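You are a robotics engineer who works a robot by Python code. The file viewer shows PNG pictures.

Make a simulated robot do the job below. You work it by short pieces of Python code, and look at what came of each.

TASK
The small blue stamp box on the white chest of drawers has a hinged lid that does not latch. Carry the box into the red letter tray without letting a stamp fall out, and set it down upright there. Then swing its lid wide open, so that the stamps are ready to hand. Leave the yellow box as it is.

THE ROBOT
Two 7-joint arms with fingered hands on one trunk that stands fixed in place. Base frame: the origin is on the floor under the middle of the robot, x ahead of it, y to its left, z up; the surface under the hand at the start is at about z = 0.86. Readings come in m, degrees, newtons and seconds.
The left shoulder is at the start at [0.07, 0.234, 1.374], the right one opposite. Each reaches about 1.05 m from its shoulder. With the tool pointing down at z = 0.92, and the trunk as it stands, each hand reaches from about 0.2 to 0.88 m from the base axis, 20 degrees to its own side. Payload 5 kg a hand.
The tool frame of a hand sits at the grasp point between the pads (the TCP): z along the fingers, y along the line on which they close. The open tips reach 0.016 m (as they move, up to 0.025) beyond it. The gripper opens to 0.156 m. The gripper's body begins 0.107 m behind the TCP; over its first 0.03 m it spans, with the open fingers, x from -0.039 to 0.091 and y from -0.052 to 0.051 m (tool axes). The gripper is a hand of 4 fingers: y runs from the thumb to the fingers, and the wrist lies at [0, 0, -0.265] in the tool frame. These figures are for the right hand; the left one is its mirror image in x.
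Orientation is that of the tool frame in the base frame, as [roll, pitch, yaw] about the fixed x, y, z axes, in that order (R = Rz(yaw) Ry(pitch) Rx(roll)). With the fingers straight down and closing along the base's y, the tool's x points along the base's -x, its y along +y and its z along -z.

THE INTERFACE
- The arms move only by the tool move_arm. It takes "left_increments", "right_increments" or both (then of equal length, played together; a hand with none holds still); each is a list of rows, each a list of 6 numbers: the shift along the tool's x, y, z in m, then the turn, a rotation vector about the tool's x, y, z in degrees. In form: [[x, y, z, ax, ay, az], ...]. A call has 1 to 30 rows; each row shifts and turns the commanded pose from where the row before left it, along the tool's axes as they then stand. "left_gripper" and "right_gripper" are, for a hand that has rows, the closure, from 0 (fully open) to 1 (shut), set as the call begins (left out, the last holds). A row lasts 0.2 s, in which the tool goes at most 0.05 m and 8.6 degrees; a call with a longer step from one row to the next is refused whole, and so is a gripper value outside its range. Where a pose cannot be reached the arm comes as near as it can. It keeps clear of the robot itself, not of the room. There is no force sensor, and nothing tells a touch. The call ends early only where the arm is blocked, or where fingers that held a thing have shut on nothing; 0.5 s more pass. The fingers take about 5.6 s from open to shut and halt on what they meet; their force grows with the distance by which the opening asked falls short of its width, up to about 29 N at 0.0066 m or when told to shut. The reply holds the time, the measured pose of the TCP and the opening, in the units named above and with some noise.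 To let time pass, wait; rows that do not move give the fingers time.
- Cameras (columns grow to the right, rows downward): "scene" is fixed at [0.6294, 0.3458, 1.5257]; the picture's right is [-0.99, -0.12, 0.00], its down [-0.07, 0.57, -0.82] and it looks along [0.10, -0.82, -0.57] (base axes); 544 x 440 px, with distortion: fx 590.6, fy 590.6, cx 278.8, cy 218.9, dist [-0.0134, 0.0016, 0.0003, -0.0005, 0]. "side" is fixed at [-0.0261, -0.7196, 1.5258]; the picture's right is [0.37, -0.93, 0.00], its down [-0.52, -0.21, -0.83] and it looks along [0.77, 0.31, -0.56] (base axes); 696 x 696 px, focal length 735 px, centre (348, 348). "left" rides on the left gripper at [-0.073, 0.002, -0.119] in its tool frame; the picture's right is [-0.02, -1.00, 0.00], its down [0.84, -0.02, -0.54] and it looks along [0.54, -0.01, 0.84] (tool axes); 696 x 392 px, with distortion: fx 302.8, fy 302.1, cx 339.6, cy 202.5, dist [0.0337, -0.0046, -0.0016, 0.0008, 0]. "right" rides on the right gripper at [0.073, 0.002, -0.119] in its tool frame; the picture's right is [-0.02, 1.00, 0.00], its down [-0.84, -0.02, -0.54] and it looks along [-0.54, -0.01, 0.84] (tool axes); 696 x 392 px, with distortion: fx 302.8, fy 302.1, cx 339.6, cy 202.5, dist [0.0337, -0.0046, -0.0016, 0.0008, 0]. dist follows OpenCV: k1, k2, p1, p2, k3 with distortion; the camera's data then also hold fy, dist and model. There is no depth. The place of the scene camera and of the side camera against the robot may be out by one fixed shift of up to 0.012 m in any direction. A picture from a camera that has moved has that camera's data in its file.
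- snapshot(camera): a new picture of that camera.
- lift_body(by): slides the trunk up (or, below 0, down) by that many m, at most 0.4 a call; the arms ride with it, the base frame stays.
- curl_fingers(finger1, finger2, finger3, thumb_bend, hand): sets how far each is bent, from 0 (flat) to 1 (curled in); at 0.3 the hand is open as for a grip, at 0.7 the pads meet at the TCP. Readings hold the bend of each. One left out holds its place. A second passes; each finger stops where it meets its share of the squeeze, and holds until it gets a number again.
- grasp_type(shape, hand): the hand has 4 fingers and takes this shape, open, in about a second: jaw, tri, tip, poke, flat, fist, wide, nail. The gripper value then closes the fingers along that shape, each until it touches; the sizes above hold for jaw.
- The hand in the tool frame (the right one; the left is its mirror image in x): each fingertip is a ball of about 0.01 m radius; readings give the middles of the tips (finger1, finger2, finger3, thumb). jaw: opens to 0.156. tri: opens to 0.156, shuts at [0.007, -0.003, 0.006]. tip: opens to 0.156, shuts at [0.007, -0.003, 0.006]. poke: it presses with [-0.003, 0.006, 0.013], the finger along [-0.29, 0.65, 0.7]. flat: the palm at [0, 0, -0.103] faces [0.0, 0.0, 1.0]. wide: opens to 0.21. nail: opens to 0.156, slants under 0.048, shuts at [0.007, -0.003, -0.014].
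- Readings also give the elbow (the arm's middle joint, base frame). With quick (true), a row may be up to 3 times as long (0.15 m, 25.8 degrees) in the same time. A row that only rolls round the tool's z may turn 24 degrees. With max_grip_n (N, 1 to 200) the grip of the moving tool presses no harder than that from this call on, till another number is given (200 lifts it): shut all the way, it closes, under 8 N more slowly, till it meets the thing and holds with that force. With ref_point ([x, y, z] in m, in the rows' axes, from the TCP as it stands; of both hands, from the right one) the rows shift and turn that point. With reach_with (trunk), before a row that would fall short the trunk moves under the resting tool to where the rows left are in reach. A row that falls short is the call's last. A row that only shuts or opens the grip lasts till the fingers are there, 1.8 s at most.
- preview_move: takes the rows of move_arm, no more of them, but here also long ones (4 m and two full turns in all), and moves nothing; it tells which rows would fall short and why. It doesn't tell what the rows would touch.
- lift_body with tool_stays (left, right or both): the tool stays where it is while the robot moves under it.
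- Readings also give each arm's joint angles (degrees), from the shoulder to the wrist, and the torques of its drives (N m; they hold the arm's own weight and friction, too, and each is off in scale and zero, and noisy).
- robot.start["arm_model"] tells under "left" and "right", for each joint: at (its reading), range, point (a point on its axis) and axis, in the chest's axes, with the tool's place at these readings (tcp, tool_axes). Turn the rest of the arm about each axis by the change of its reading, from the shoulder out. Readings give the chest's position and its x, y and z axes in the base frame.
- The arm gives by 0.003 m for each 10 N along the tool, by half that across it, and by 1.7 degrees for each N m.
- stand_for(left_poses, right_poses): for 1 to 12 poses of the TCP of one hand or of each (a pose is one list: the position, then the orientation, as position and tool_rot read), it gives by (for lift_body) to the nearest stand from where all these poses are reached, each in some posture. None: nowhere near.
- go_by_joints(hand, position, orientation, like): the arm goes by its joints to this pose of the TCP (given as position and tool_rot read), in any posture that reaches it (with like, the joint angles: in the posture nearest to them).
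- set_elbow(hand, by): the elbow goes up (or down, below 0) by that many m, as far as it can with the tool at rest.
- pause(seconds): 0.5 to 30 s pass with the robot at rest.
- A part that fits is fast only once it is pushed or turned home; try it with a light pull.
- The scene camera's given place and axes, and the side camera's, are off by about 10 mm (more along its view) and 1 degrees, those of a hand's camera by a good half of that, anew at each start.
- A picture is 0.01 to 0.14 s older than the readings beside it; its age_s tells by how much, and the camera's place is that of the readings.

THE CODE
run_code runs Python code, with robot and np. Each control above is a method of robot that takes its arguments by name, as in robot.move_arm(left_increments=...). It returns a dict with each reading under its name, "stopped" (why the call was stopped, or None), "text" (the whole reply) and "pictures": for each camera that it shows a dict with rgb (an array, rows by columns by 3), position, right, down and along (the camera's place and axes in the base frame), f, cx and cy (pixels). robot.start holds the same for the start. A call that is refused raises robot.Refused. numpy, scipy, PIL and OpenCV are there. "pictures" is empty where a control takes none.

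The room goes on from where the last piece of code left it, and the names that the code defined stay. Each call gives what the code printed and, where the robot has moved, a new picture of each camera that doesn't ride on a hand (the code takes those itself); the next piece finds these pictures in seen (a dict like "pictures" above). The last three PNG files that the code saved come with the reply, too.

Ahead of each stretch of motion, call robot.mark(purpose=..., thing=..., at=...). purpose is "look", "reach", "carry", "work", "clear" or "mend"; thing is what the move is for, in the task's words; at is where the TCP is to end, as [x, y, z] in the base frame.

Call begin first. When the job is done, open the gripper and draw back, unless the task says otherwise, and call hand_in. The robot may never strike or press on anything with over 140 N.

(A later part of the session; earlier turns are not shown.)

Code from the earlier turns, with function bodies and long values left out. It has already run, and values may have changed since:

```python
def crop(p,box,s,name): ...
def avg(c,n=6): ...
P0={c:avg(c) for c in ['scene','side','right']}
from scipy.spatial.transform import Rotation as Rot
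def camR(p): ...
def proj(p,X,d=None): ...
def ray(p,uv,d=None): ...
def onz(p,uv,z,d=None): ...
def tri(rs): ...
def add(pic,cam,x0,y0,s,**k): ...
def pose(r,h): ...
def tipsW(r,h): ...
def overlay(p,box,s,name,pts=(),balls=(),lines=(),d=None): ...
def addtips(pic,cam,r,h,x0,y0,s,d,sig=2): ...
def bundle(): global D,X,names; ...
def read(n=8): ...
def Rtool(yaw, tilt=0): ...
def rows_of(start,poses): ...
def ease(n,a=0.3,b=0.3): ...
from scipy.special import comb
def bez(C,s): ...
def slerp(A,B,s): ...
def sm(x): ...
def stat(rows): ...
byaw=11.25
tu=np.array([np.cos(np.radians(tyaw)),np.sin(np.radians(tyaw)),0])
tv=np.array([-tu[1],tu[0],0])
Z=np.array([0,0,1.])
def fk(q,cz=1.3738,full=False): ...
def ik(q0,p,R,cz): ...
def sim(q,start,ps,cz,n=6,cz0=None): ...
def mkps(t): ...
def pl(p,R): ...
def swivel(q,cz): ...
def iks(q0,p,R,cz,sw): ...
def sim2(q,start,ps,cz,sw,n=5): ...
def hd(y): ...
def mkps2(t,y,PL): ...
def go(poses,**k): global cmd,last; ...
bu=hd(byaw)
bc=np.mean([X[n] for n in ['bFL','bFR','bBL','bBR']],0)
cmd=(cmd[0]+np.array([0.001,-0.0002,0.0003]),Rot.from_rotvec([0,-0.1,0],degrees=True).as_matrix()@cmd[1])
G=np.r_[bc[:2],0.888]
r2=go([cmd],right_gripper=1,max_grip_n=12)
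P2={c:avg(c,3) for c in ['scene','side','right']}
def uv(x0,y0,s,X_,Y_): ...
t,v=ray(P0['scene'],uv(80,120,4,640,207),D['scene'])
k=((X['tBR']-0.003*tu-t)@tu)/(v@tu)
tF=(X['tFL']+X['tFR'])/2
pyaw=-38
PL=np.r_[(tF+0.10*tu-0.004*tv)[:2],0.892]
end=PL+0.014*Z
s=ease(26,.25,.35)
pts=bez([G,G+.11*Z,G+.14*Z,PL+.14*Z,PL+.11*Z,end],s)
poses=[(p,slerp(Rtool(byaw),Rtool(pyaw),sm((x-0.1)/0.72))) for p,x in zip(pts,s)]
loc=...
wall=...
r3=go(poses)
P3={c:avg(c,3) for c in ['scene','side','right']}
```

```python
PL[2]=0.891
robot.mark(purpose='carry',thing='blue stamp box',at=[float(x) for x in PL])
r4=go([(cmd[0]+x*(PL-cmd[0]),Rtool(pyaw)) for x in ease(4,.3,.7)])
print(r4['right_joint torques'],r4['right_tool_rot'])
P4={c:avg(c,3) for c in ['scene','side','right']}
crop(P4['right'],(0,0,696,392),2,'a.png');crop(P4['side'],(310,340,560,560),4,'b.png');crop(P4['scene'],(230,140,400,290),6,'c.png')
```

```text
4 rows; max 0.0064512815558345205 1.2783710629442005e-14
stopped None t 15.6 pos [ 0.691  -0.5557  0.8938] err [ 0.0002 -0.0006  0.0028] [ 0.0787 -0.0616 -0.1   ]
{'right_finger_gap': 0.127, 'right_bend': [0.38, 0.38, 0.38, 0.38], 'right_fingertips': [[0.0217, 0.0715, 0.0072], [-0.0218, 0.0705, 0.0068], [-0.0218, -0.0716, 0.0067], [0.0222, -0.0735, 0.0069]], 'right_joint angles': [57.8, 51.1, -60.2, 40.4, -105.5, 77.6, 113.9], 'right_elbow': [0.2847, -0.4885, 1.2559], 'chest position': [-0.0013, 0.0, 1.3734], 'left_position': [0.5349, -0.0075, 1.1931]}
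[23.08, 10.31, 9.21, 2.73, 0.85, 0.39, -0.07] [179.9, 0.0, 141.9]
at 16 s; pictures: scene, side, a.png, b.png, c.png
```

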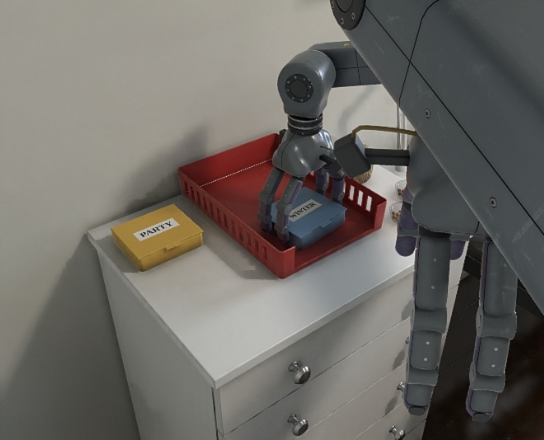

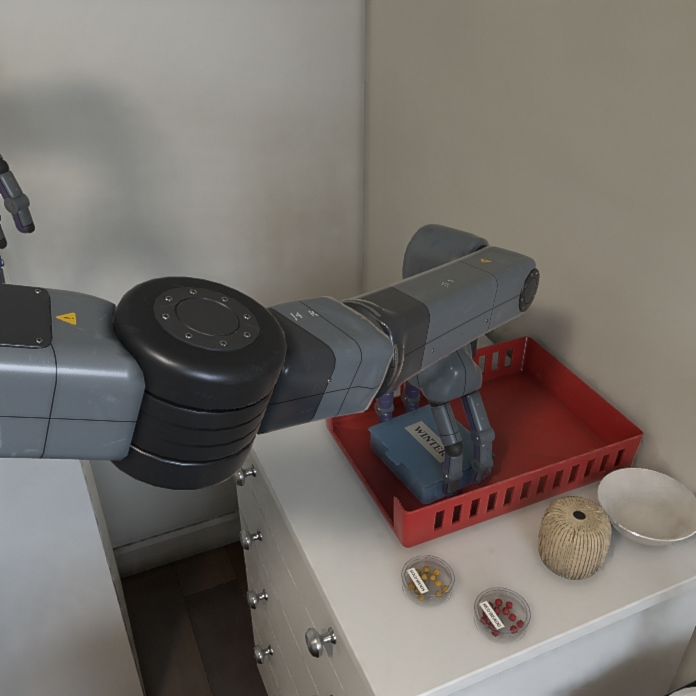

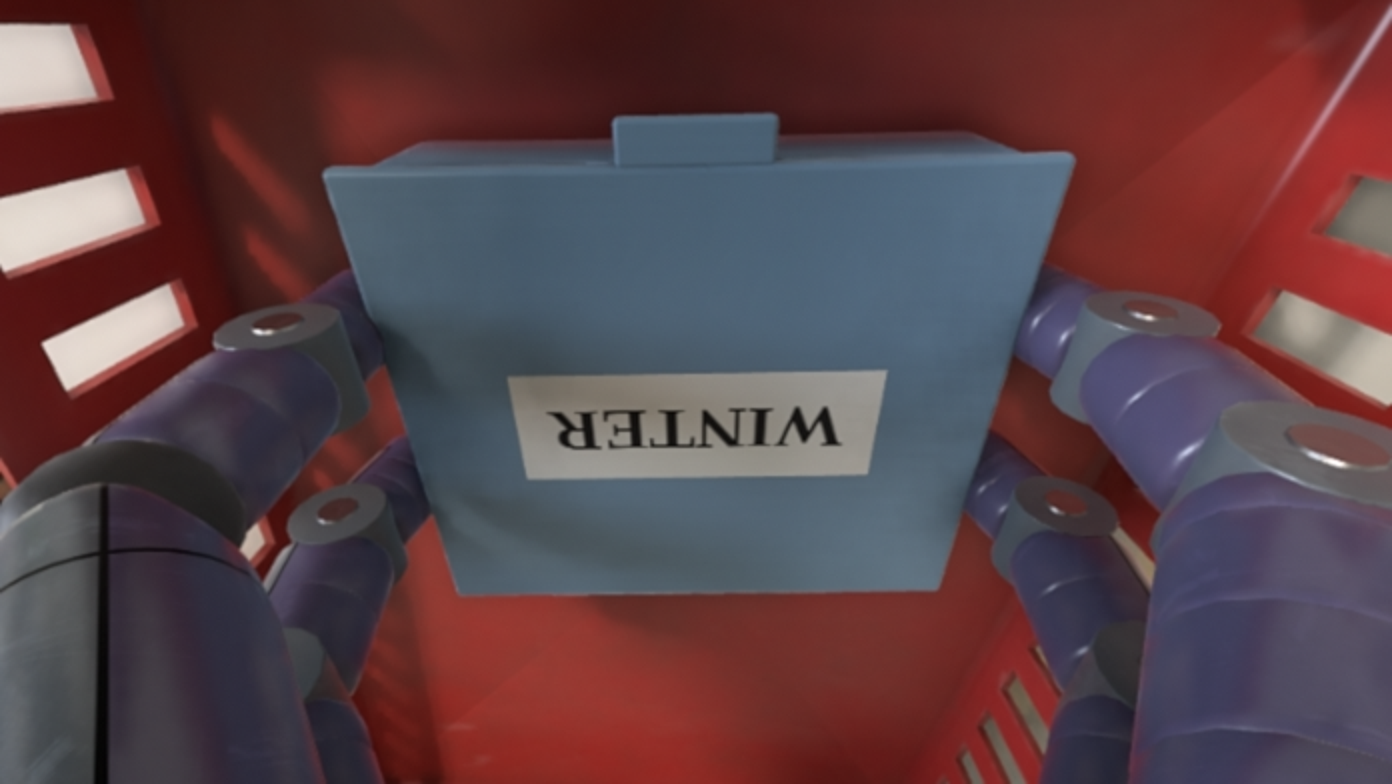

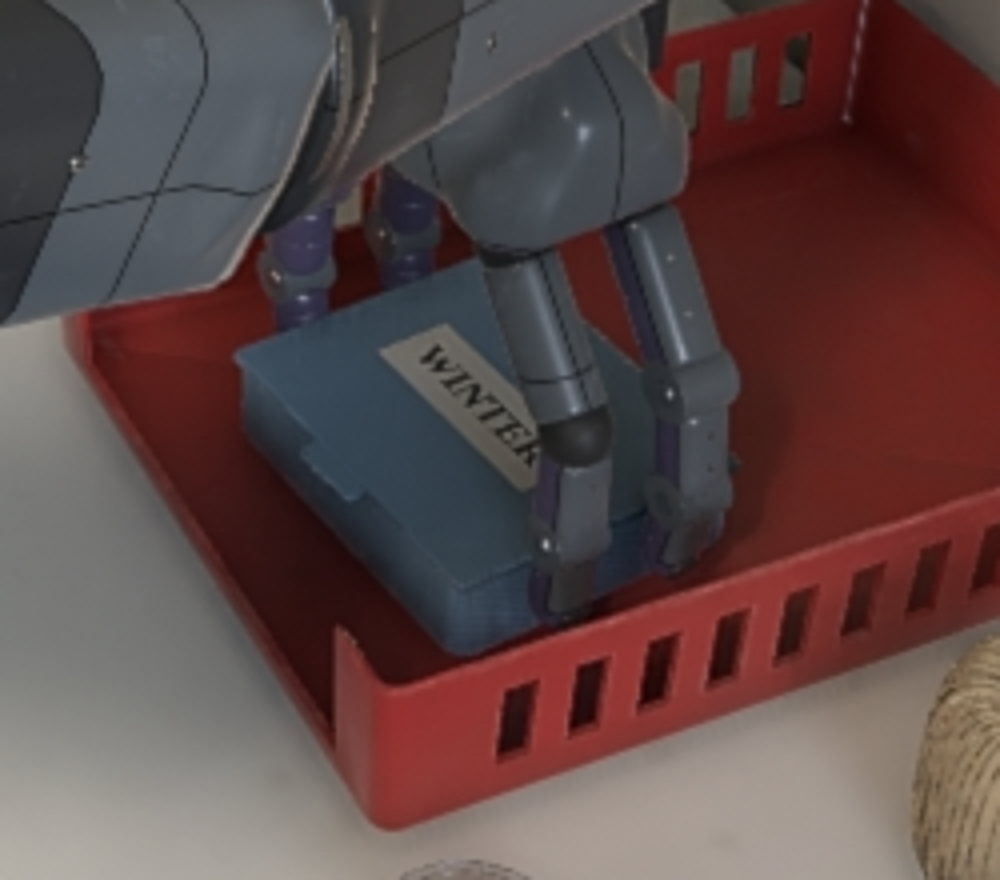

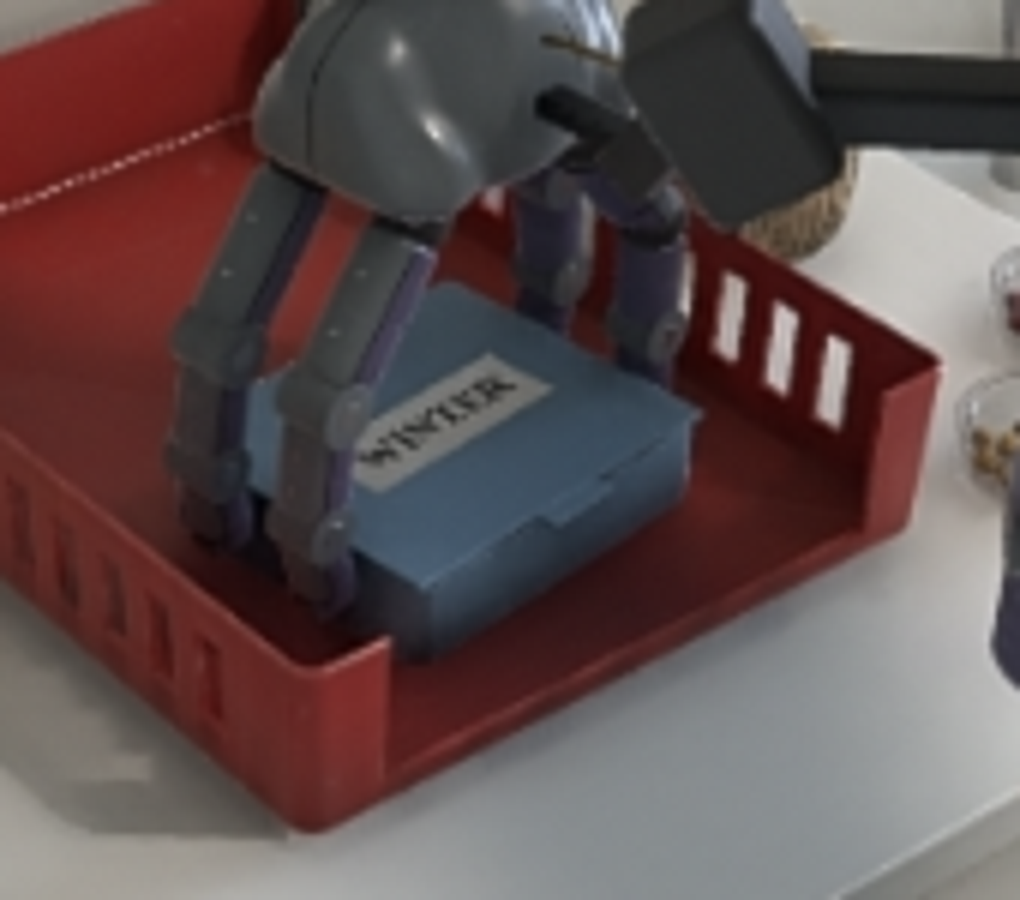

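```python
zl=0.8958+0.0041; zf=0.8642
c4={n:onz(P4['right'],uv(0,0,2,*q),zl,D['right']) for n,q in dict(FR=(325,177),FL=(1074,163),BL=(939,590),BR=(460,596),tR=(613,122),tL=(778,120)).items()}
O=np.mean([c4[n] for n in ['FR','FL','BL','BR']],0); print(c4,O)
e=(c4['FL']-c4['FR'])+(c4['BL']-c4['BR']); oyaw=np.degrees(np.arctan2(e[1],e[0]))-90; ou=hd(oyaw); ov=hd(oyaw+90); print(oyaw)
print({n:np.array([(x-O)@ou,(x-O)@ov]) for n,x in c4.items()})
print('front wall foot',(onz(P4['right'],uv(0,0,2,850,134),zf,D['right'])-O)@ou)
Lt=np.array([0.022,0,0.006])
def hp(u,z,th,v=0):
    R=Rtool(oyaw,th); L=np.r_[(O+u*ou+v*ov)[:2],z]; return (L-R@Lt,R)
def toL(pr):
    L=pr[0]+pr[1]@Lt; return np.array([(L-O)@ou,L[2],(L-O)@ov])
L0=toL(cmd); print(L0)
sB=ease(5,.4,.3)
B=[cmd]*4+[hp(a,b,4*x*x,L0[2]*(1-x)) for (a,b),x in zip(bez([L0[:2],[L0[0],0.915],[-0.03,0.935]],sB),sB)]
sC=ease(25,.15,.3)
C=[hp(a,b,4+43*sm(x/0.9)) for (a,b),x in zip(bez([[-0.03,0.935],[-0.05,0.968],[-0.115,0.945],[-0.086,0.888]],sC),sC)]
stat(rows_of(cmd,B)); stat(rows_of(B[-1],C))
H=np.array([0.056,zl-0.002])
def arc(phi,rad,th,off=0.0105):
    f=np.radians(phi); d=np.array([-np.cos(f),np.sin(f)]); n=np.array([np.sin(f),np.cos(f)])
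    q=H+rad*d-off*n; return hp(q[0],q[1],th)
W=[hp(-0.064,0.882,47),arc(15,.118,47),arc(30,.11,47),arc(50,.1,42),arc(70,.092,30),arc(90,.088,18),arc(105,.086,10),arc(120,.084,3),arc(135,.08,0)]
print(robot.preview_move(right_increments=rows_of(cmd,[B[-1]]+C[::2]+W))['text'])
```

```text
{'FR': array([ 0.6101, -0.571 ,  0.8999]), 'FL': array([ 0.6892, -0.4697,  0.8999]), 'BL': array([ 0.775 , -0.5359,  0.8999]), 'BR': array([ 0.6957, -0.6378,  0.8999]), 'tR': array([ 0.6346, -0.5262,  0.8999]), 'tL': array([ 0.6516, -0.5048,  0.8999])} [ 0.6925 -0.5536  0.8999]
-37.91854431585005
{'FR': array([-0.0543, -0.0643]), 'FL': array([-0.0542,  0.0641]), 'BL': array([0.0542, 0.0647]), 'BR': array([ 0.0543, -0.0645]), 'tR': array([-0.0625, -0.014 ]), 'tL': array([-0.0623,  0.0134])}
front wall foot -0.054125115922158046
[-0.0224  0.885  -0.0022]
Traceback (most recent call last):
  File "code16", line 15, in <module>
    B=[cmd]*4+[hp(a,b,4*x*x,L0[2]*(1-x)) for (a,b),x in zip(bez([L0[:2],[L0[0],0.915],[-0.03,0.935]],sB),sB)]
                                                            ~~~^^^^^^^^^^^^^^^^^^^^^^^^^^^^^^^^^^^^^^^^^
  File "code6", line 29, in bez
    return np.array([np.interp(s,L,B[:,j]) for j in range(3)]).T
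                                   ~^^^^^
IndexError: index 2 is out of bounds for axis 1 with size 2
at 16 s; pictures: none, as the robot has not moved
```

```python
def bez(C,s):
    C=np.array(C); k=len(C)-1; t=np.linspace(0,1,1001)
    B=sum(comb(k,i)*(t**i*(1-t)**(k-i))[:,None]*C[i] for i in range(k+1))
    L=np.r_[0,np.cumsum(np.linalg.norm(np.diff(B,axis=0),axis=1))]; L/=L[-1]
    return np.array([np.interp(s,L,B[:,j]) for j in range(C.shape[1])]).T
B=[cmd]*4+[hp(a,b,4*x*x,L0[2]*(1-x)) for (a,b),x in zip(bez([L0[:2],[L0[0],0.915],[-0.03,0.935]],sB),sB)]
sC=ease(25,.15,.3)
C=[hp(a,b,4+43*sm(x/0.9)) for (a,b),x in zip(bez([[-0.03,0.935],[-0.05,0.968],[-0.115,0.945],[-0.086,0.888]],sC),sC)]
stat(rows_of(cmd,B)); stat(rows_of(B[-1],C))
H=np.array([0.056,zl-0.002])
def arc(phi,rad,th,off=0.0105):
    f=np.radians(phi); d=np.array([-np.cos(f),np.sin(f)]); n=np.array([np.sin(f),np.cos(f)])
    q=H+rad*d-off*n; return hp(q[0],q[1],th)
W=[hp(-0.064,0.882,47),arc(15,.118,47),arc(30,.11,47),arc(50,.1,42),arc(70,.092,30),arc(90,.088,18),arc(105,.086,10),arc(120,.084,3),arc(135,.08,0)]
print(robot.preview_move(right_increments=rows_of(cmd,[B[-1]]+C[::2]+W))['text'])
```

```text
9 rows; max 0.015181075897148462 1.690049743610987
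25 rows; max 0.006554422135006905 3.576761996324134
right hand would fall short: row 22, 23 (row 22: the arm is stretched; short by 0.012 m and 4.0 degrees; no clear posture reaches the last pose from here; it does with the tool turned by [-18.0, -24.0, 0.0] degrees about the base axes; with reach_with the robot looks for a place from which the rows are in reach)
right fingertips at the last pose, as now bent (base frame): [[0.819, -0.562, 0.962], [0.854, -0.589, 0.962], [0.766, -0.702, 0.962], [0.731, -0.675, 0.962]]
at 16 s; pictures: scene, side
```

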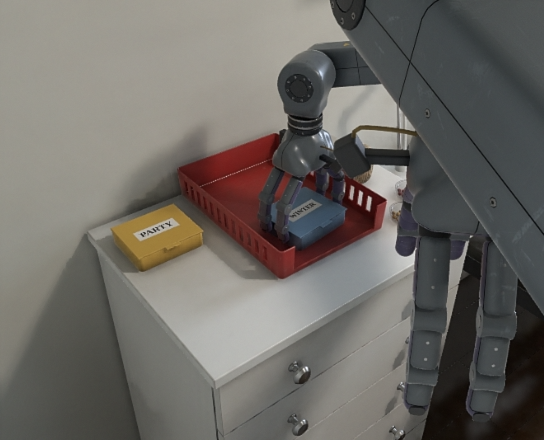

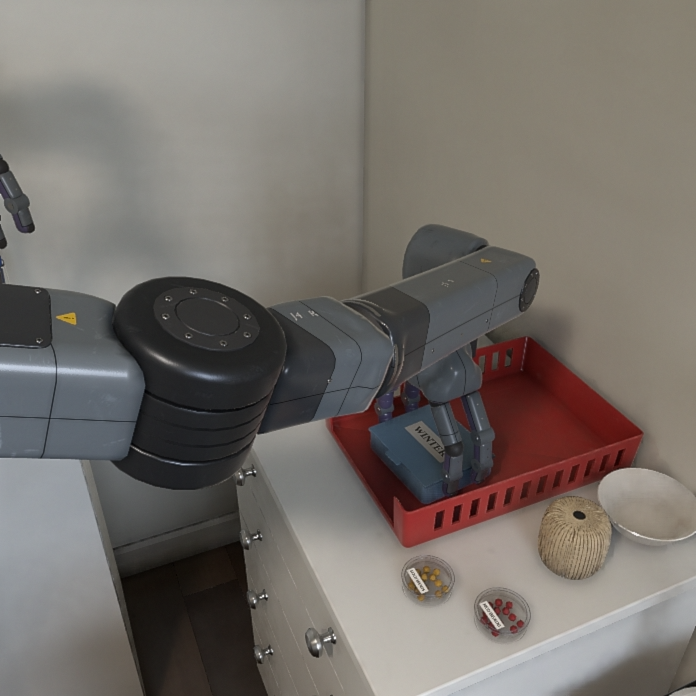

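```python
robot.mark(purpose='clear',thing='blue stamp box',at=[float(x) for x in B[-1][0]])
r5=go(B,right_gripper=0.03)
P5={c:avg(c,1) for c in ['right']}
if r5['stopped'] is None and r5['right_finger_gap']>0.145:
    robot.mark(purpose='reach',thing='lid of the blue stamp box',at=[float(x) for x in hp(-0.064,0.882,47)[0]])
    r6=go(C,right_gripper=1)
    P6={c:avg(c,3) for c in ['scene','side','right']}
    crop(P6['right'],(0,0,696,392),2,'b.png');crop(P6['scene'],(230,140,400,290),6,'c.png')
overlay(P5['right'],(0,0,696,392),2,'a.png',pts=list(c4.values()),d=D['right'])
```

```text
9 rows; max 0.015181075897148462 1.690049743610987
stopped None t 18.9 pos [ 0.6845 -0.5469  0.9423] err [-0.0013  0.0015 -0.0002] [0.1229 0.1578 0.0185]
{'right_finger_gap': 0.1523, 'right_bend': [0.31, 0.31, 0.31, 0.31], 'right_fingertips': [[0.0221, 0.0853, 0.0068], [-0.0225, 0.0852, 0.0068], [-0.0222, -0.0853, 0.0072], [0.0221, -0.0853, 0.0071]], 'right_joint angles': [57.6, 58.9, -60.0, 55.1, -106.2, 78.6, 121.2], 'right_elbow': [0.2518, -0.5209, 1.2773], 'chest position': [-0.0008, -0.0004, 1.3733], 'left_position': [0.5353, -0.0079, 1.1928]}
25 rows; max 0.006554422135006905 3.576761996324134
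stopped None t 29.1 pos [ 0.632  -0.5066  0.9095] err [-0.001   0.0007  0.0013] [0.0212 0.3628 0.1997]
{'right_finger_gap': 0.0, 'right_bend': [0.71, 0.71, 0.7, 0.7], 'right_fingertips': [[0.0222, 0.0069, 0.0056], [-0.0218, 0.0075, 0.0062], [-0.0216, -0.0084, 0.0053], [0.0222, -0.0104, 0.0067]], 'right_joint angles': [14.0, 72.0, -35.0, 103.5, -160.6, 59.8, 171.2], 'right_elbow': [0.1271, -0.5642, 1.2583], 'chest position': [0.0007, 0.0004, 1.3742], 'left_position': [0.5351, -0.0078, 1.1929]}
at 29 s; pictures: scene, side, b.png, c.png, a.png
```

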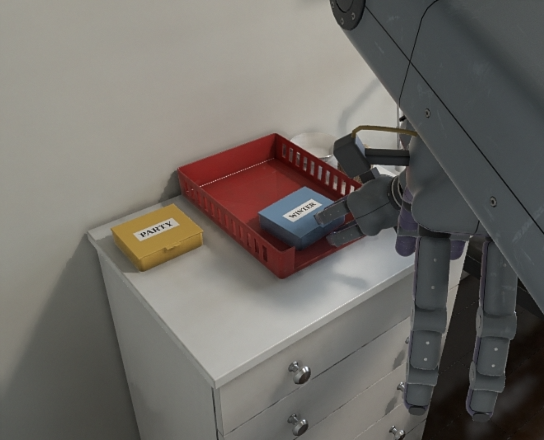

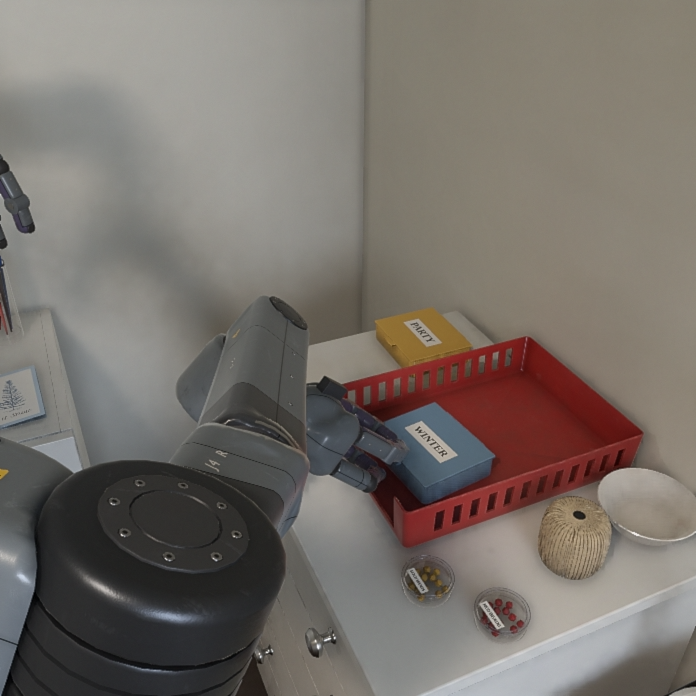

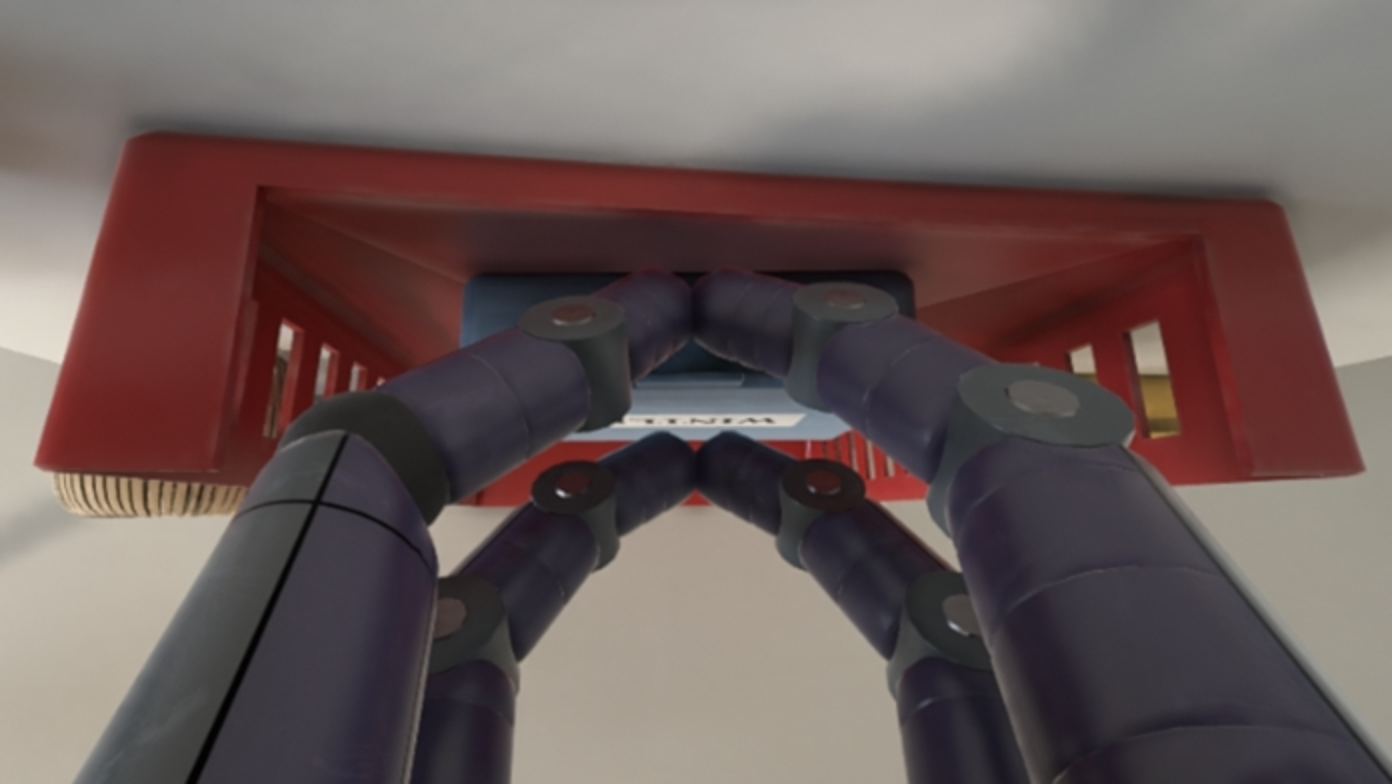

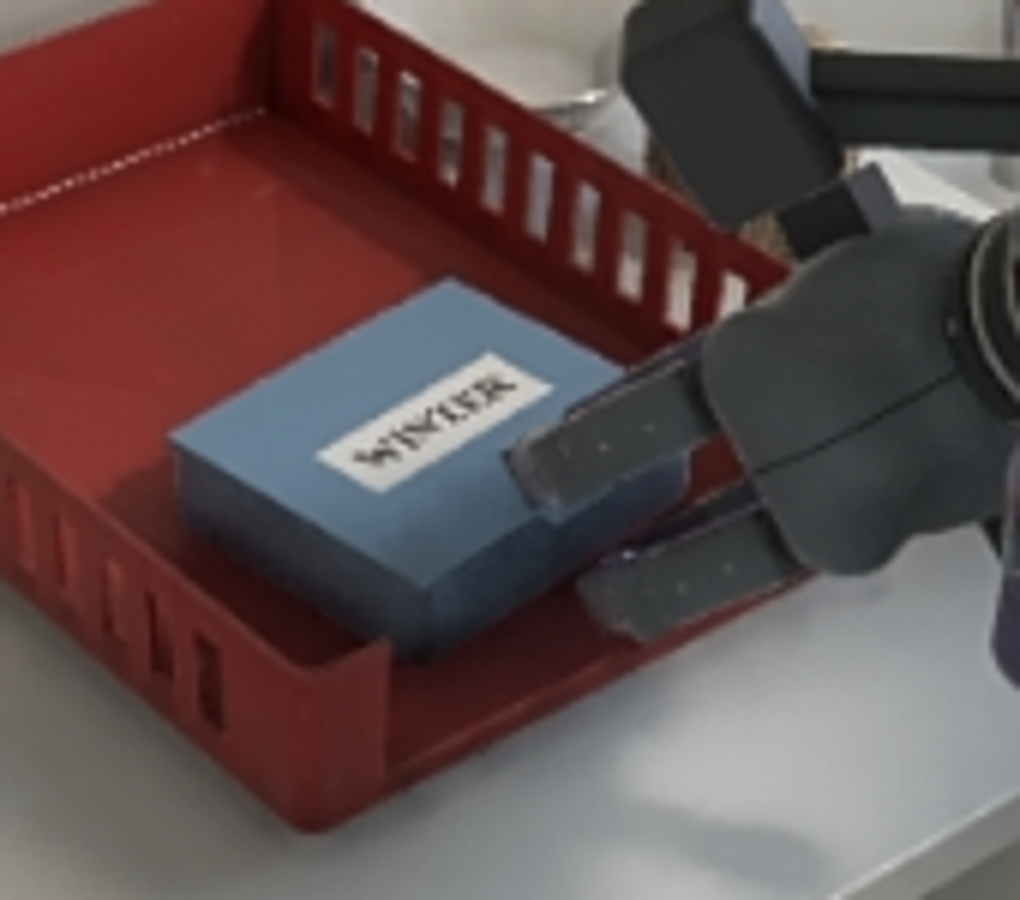

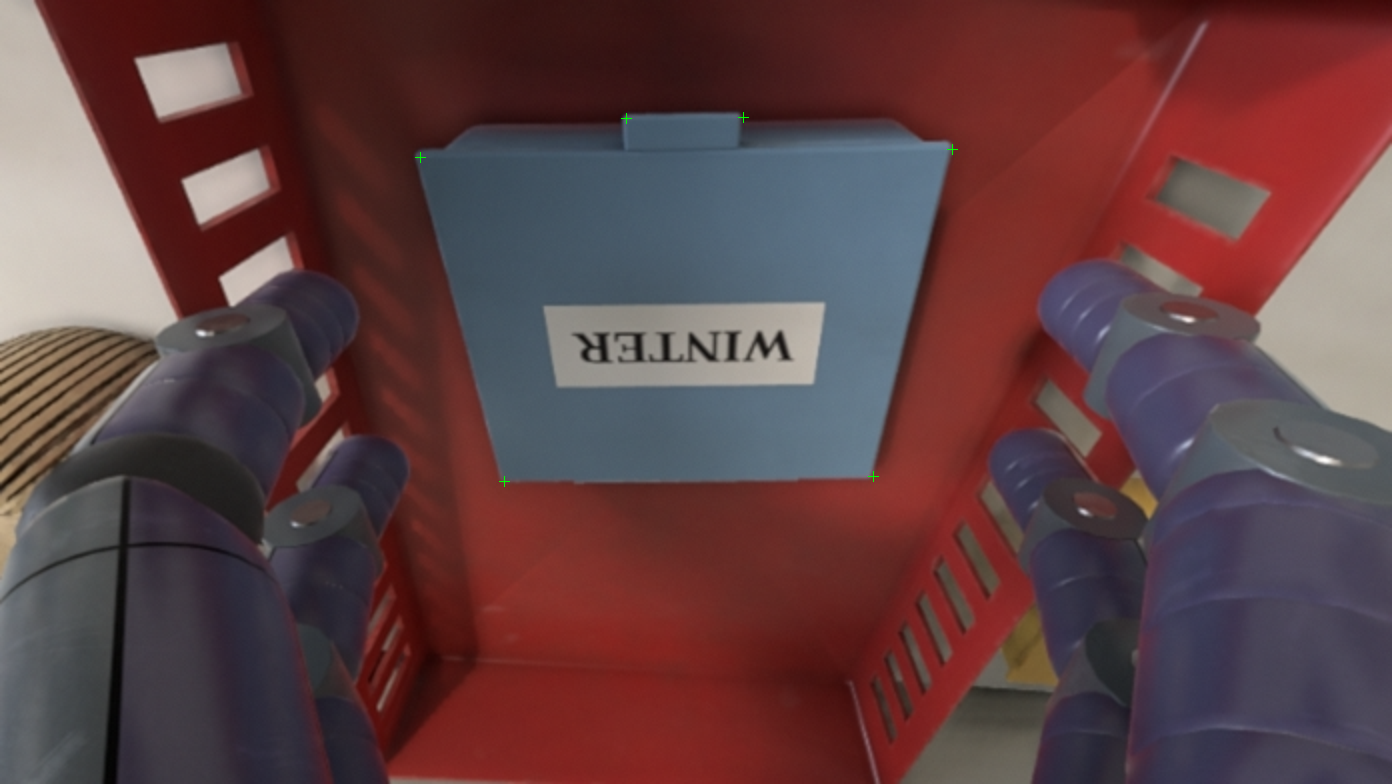

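```python
def onu(p,q,u,d,O_=None,n=None):
    O_=O if O_ is None else O_; n=ou if n is None else n
    t,v=ray(p,q,d); k=((O_+u*n-t)@n)/(v@n); return t+k*v
def W3(u,v,z): return np.r_[(O+u*ou+v*ov)[:2],z]
p=dict(P6['right']); p['rgb']=(255*(p['rgb']/255.)**0.6).astype(np.uint8)
overlay(p,(220,110,470,260),6,'a.png',pts=[c4['tL'],c4['tR'],W3(-.054,.05,zf),W3(-.054,-.05,zf),W3(.0543,0,zl)],balls=[(x,0.009) for x in tipsW(r6,'right')],d=D['right'])
print('lip',onu(p,uv(0,0,2,700,212),0,D['right'],tF,tu),onu(p,uv(0,0,2,700,170),0,D['right'],tF,tu))
print('tab',onu(p,uv(0,0,2,700,381),-0.0625,D['right']),onu(p,uv(0,0,2,700,388),-0.0625,D['right']))
print('foot',onu(p,uv(0,0,2,540,275),-0.0542,D['right']))
for x in tipsW(r6,'right'): print((x-O)@ou,(x-O)@ov,x[2])
overlay(P6['scene'],(245,170,365,265),9,'b.png',pts=list(c4.values()),d=D['scene'])
crop(P0['scene'],(180,285,215,365),14,'c.png')
print('hinge',[ (onz(P0['scene'],uv(175,270,9,*q),z,D['scene'])-bc)@bu for q in [(147,263),(126,600)] for z in (0.8958,0.89)])
print('hinge v',[ (onz(P0['scene'],uv(175,270,9,*q),z,D['scene'])-bc)@hd(byaw+90) for q in [(157,262),(135,608)] for z in (0.8958,0.89)])
```

```text
lip [ 0.6143 -0.4902  0.8722] [ 0.6143 -0.4902  0.8629]
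tab [ 0.6449 -0.513   0.8988] [ 0.6449 -0.513   0.9007]
foot [ 0.6242 -0.5531  0.8662]
-0.08778273977863892 0.006701299838726316 0.8894781373007481
-0.05717296500792591 0.007521773619949895 0.9210864987144715
-0.0579095687641441 -0.008379101139276215 0.9216152678490938
-0.08692172825005216 -0.010598394541404724 0.8887858703712309
hinge [np.float64(0.05852521093815439), np.float64(0.0593225912589478), np.float64(0.05827116598583325), np.float64(0.05906624592846531)]
hinge v [np.float64(-0.03801659416328464), np.float64(-0.044197680102753885), np.float64(0.042536934561054465), np.float64(0.037085261178706266)]
at 29 s; pictures: a.png, b.png, c.png
```

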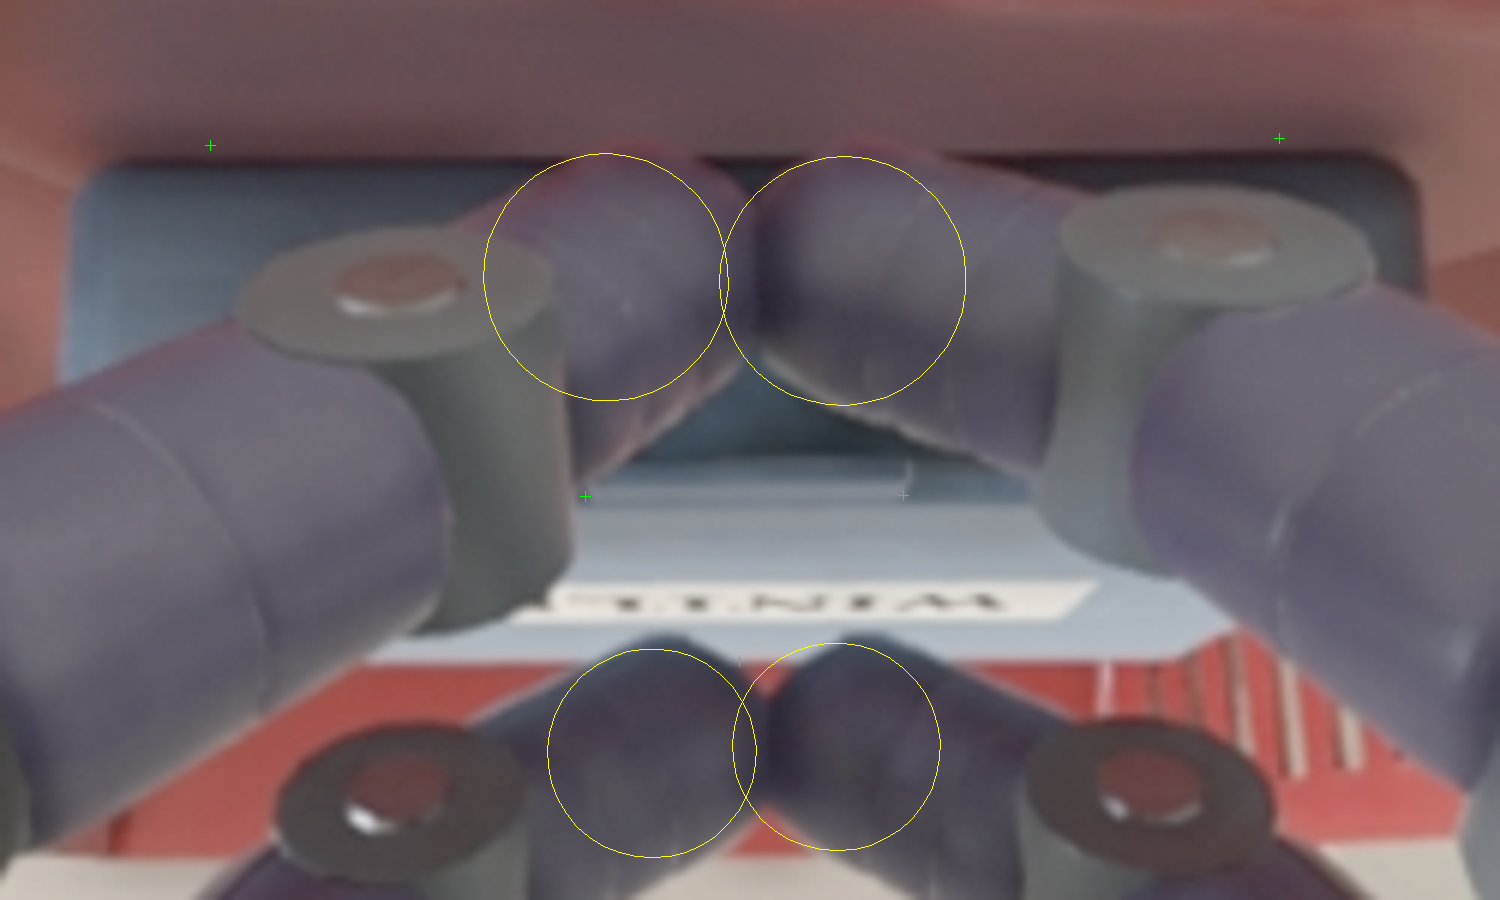

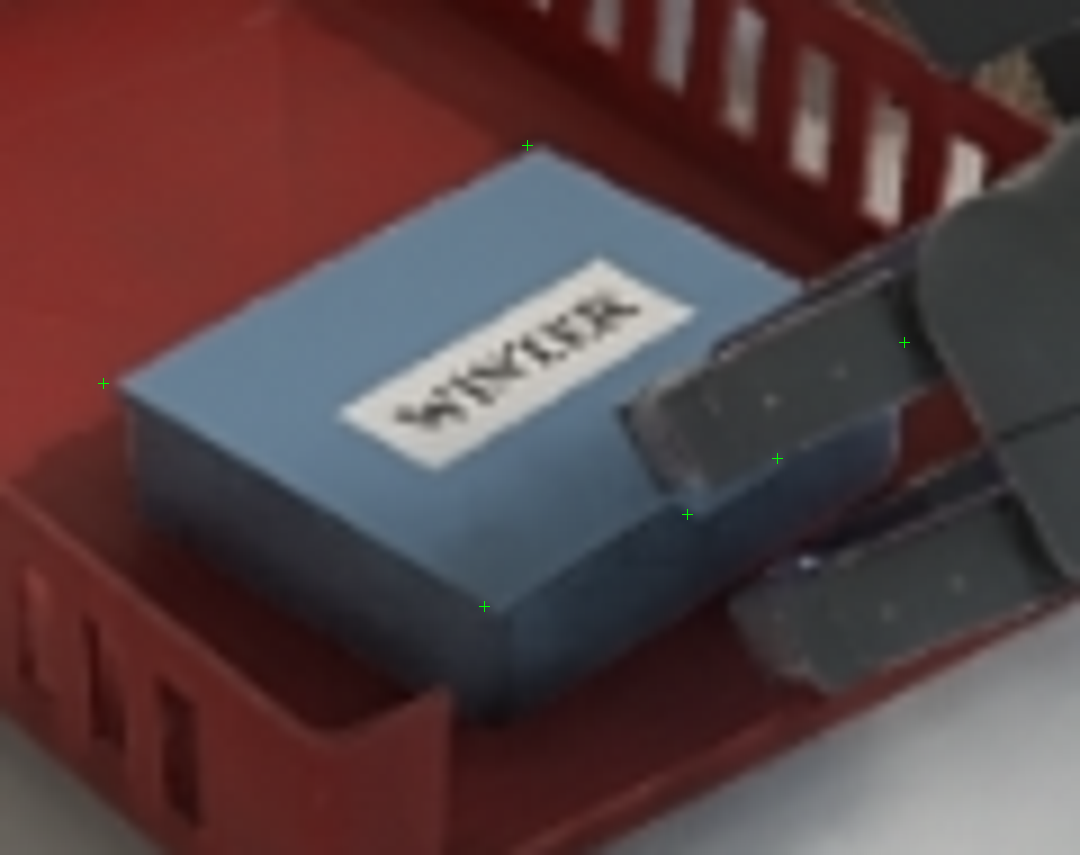

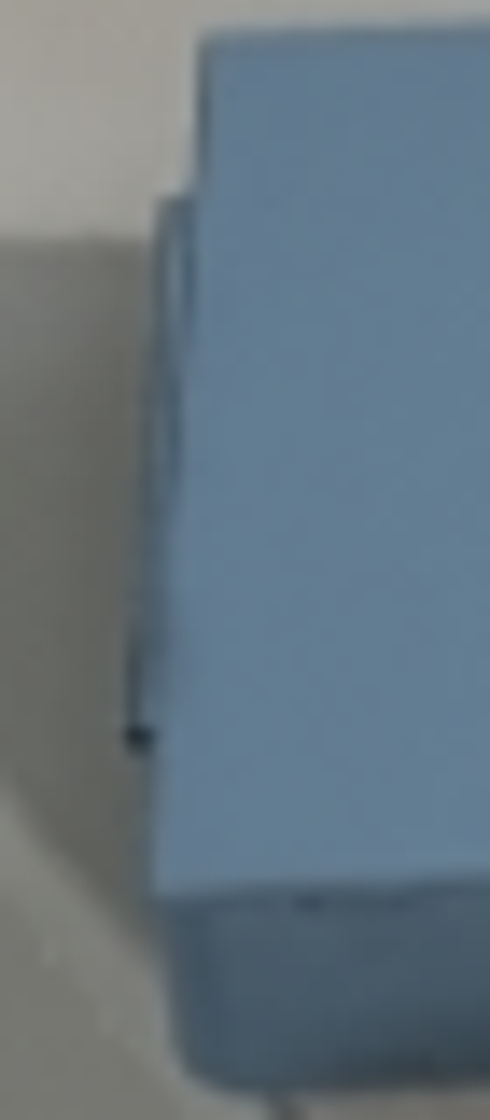

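```python
s=ease(6,.3,.6)
Hk=[hp(a,b,47,0.0012*x) for (a,b),x in zip(bez([[-0.086,0.888],[-0.077,0.8825],[-0.0645,0.8822]],s),s)]
pv=robot.preview_move(right_increments=rows_of(cmd,Hk))['text']; print(pv)
if pv.startswith('every'):
    robot.mark(purpose='reach',thing='lid of the blue stamp box',at=[float(x) for x in Hk[-1][0]])
    r7=go(Hk)
    for x in tipsW(r7,'right'): print((x-O)@ou,(x-O)@ov,x[2])
    P7={c:avg(c,3) for c in ['scene','side','right']}
    p=dict(P7['right']); p['rgb']=(255*(p['rgb']/255.)**0.6).astype(np.uint8)
    overlay(p,(190,90,500,280),5,'a.png',pts=[c4['tL'],c4['tR'],W3(-.054,.05,0.866),W3(-.054,-.05,0.866),W3(.0543,0,zl)],d=D['right'])
    overlay(P7['scene'],(245,170,365,265),9,'b.png',pts=list(c4.values()),d=D['scene'])
    overlay(P7['side'],(330,370,520,530),6,'c.png',pts=list(c4.values()),d=D['side'])
```

```text
every row is in reach
right fingertips at the last pose, as now bent (base frame): [[0.646, -0.507, 0.884], [0.671, -0.525, 0.916], [0.661, -0.537, 0.916], [0.636, -0.52, 0.884]]
6 rows; max 0.006189281448796065 0.0
stopped None t 30.7 pos [ 0.6507 -0.5183  0.904 ] err [-0.      0.0012  0.0016] [ 0.0538 -0.0419  0.1917]
{'right_finger_gap': 0.0, 'right_bend': [0.71, 0.71, 0.71, 0.69], 'right_fingertips': [[0.022, 0.0065, 0.0058], [-0.0216, 0.0076, 0.0061], [-0.0216, -0.0084, 0.0053], [0.0221, -0.0083, 0.0041]], 'right_joint angles': [15.4, 69.5, -34.8, 99.3, -160.8, 57.8, 168.7], 'right_elbow': [0.1315, -0.5531, 1.2472], 'chest position': [0.0007, 0.0004, 1.3742], 'left_position': [0.5351, -0.0078, 1.1929]}
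-0.06545102864779505 0.008661921217208742 0.8839623711227647
-0.03550023954643535 0.009824413426103339 0.9156461026591561
-0.03603179053750324 -0.006178092490432106 0.916172655538879
-0.06671300651940275 -0.006143666004553837 0.8850310145948135
at 31 s; pictures: scene, side, a.png, b.png, c.png
```

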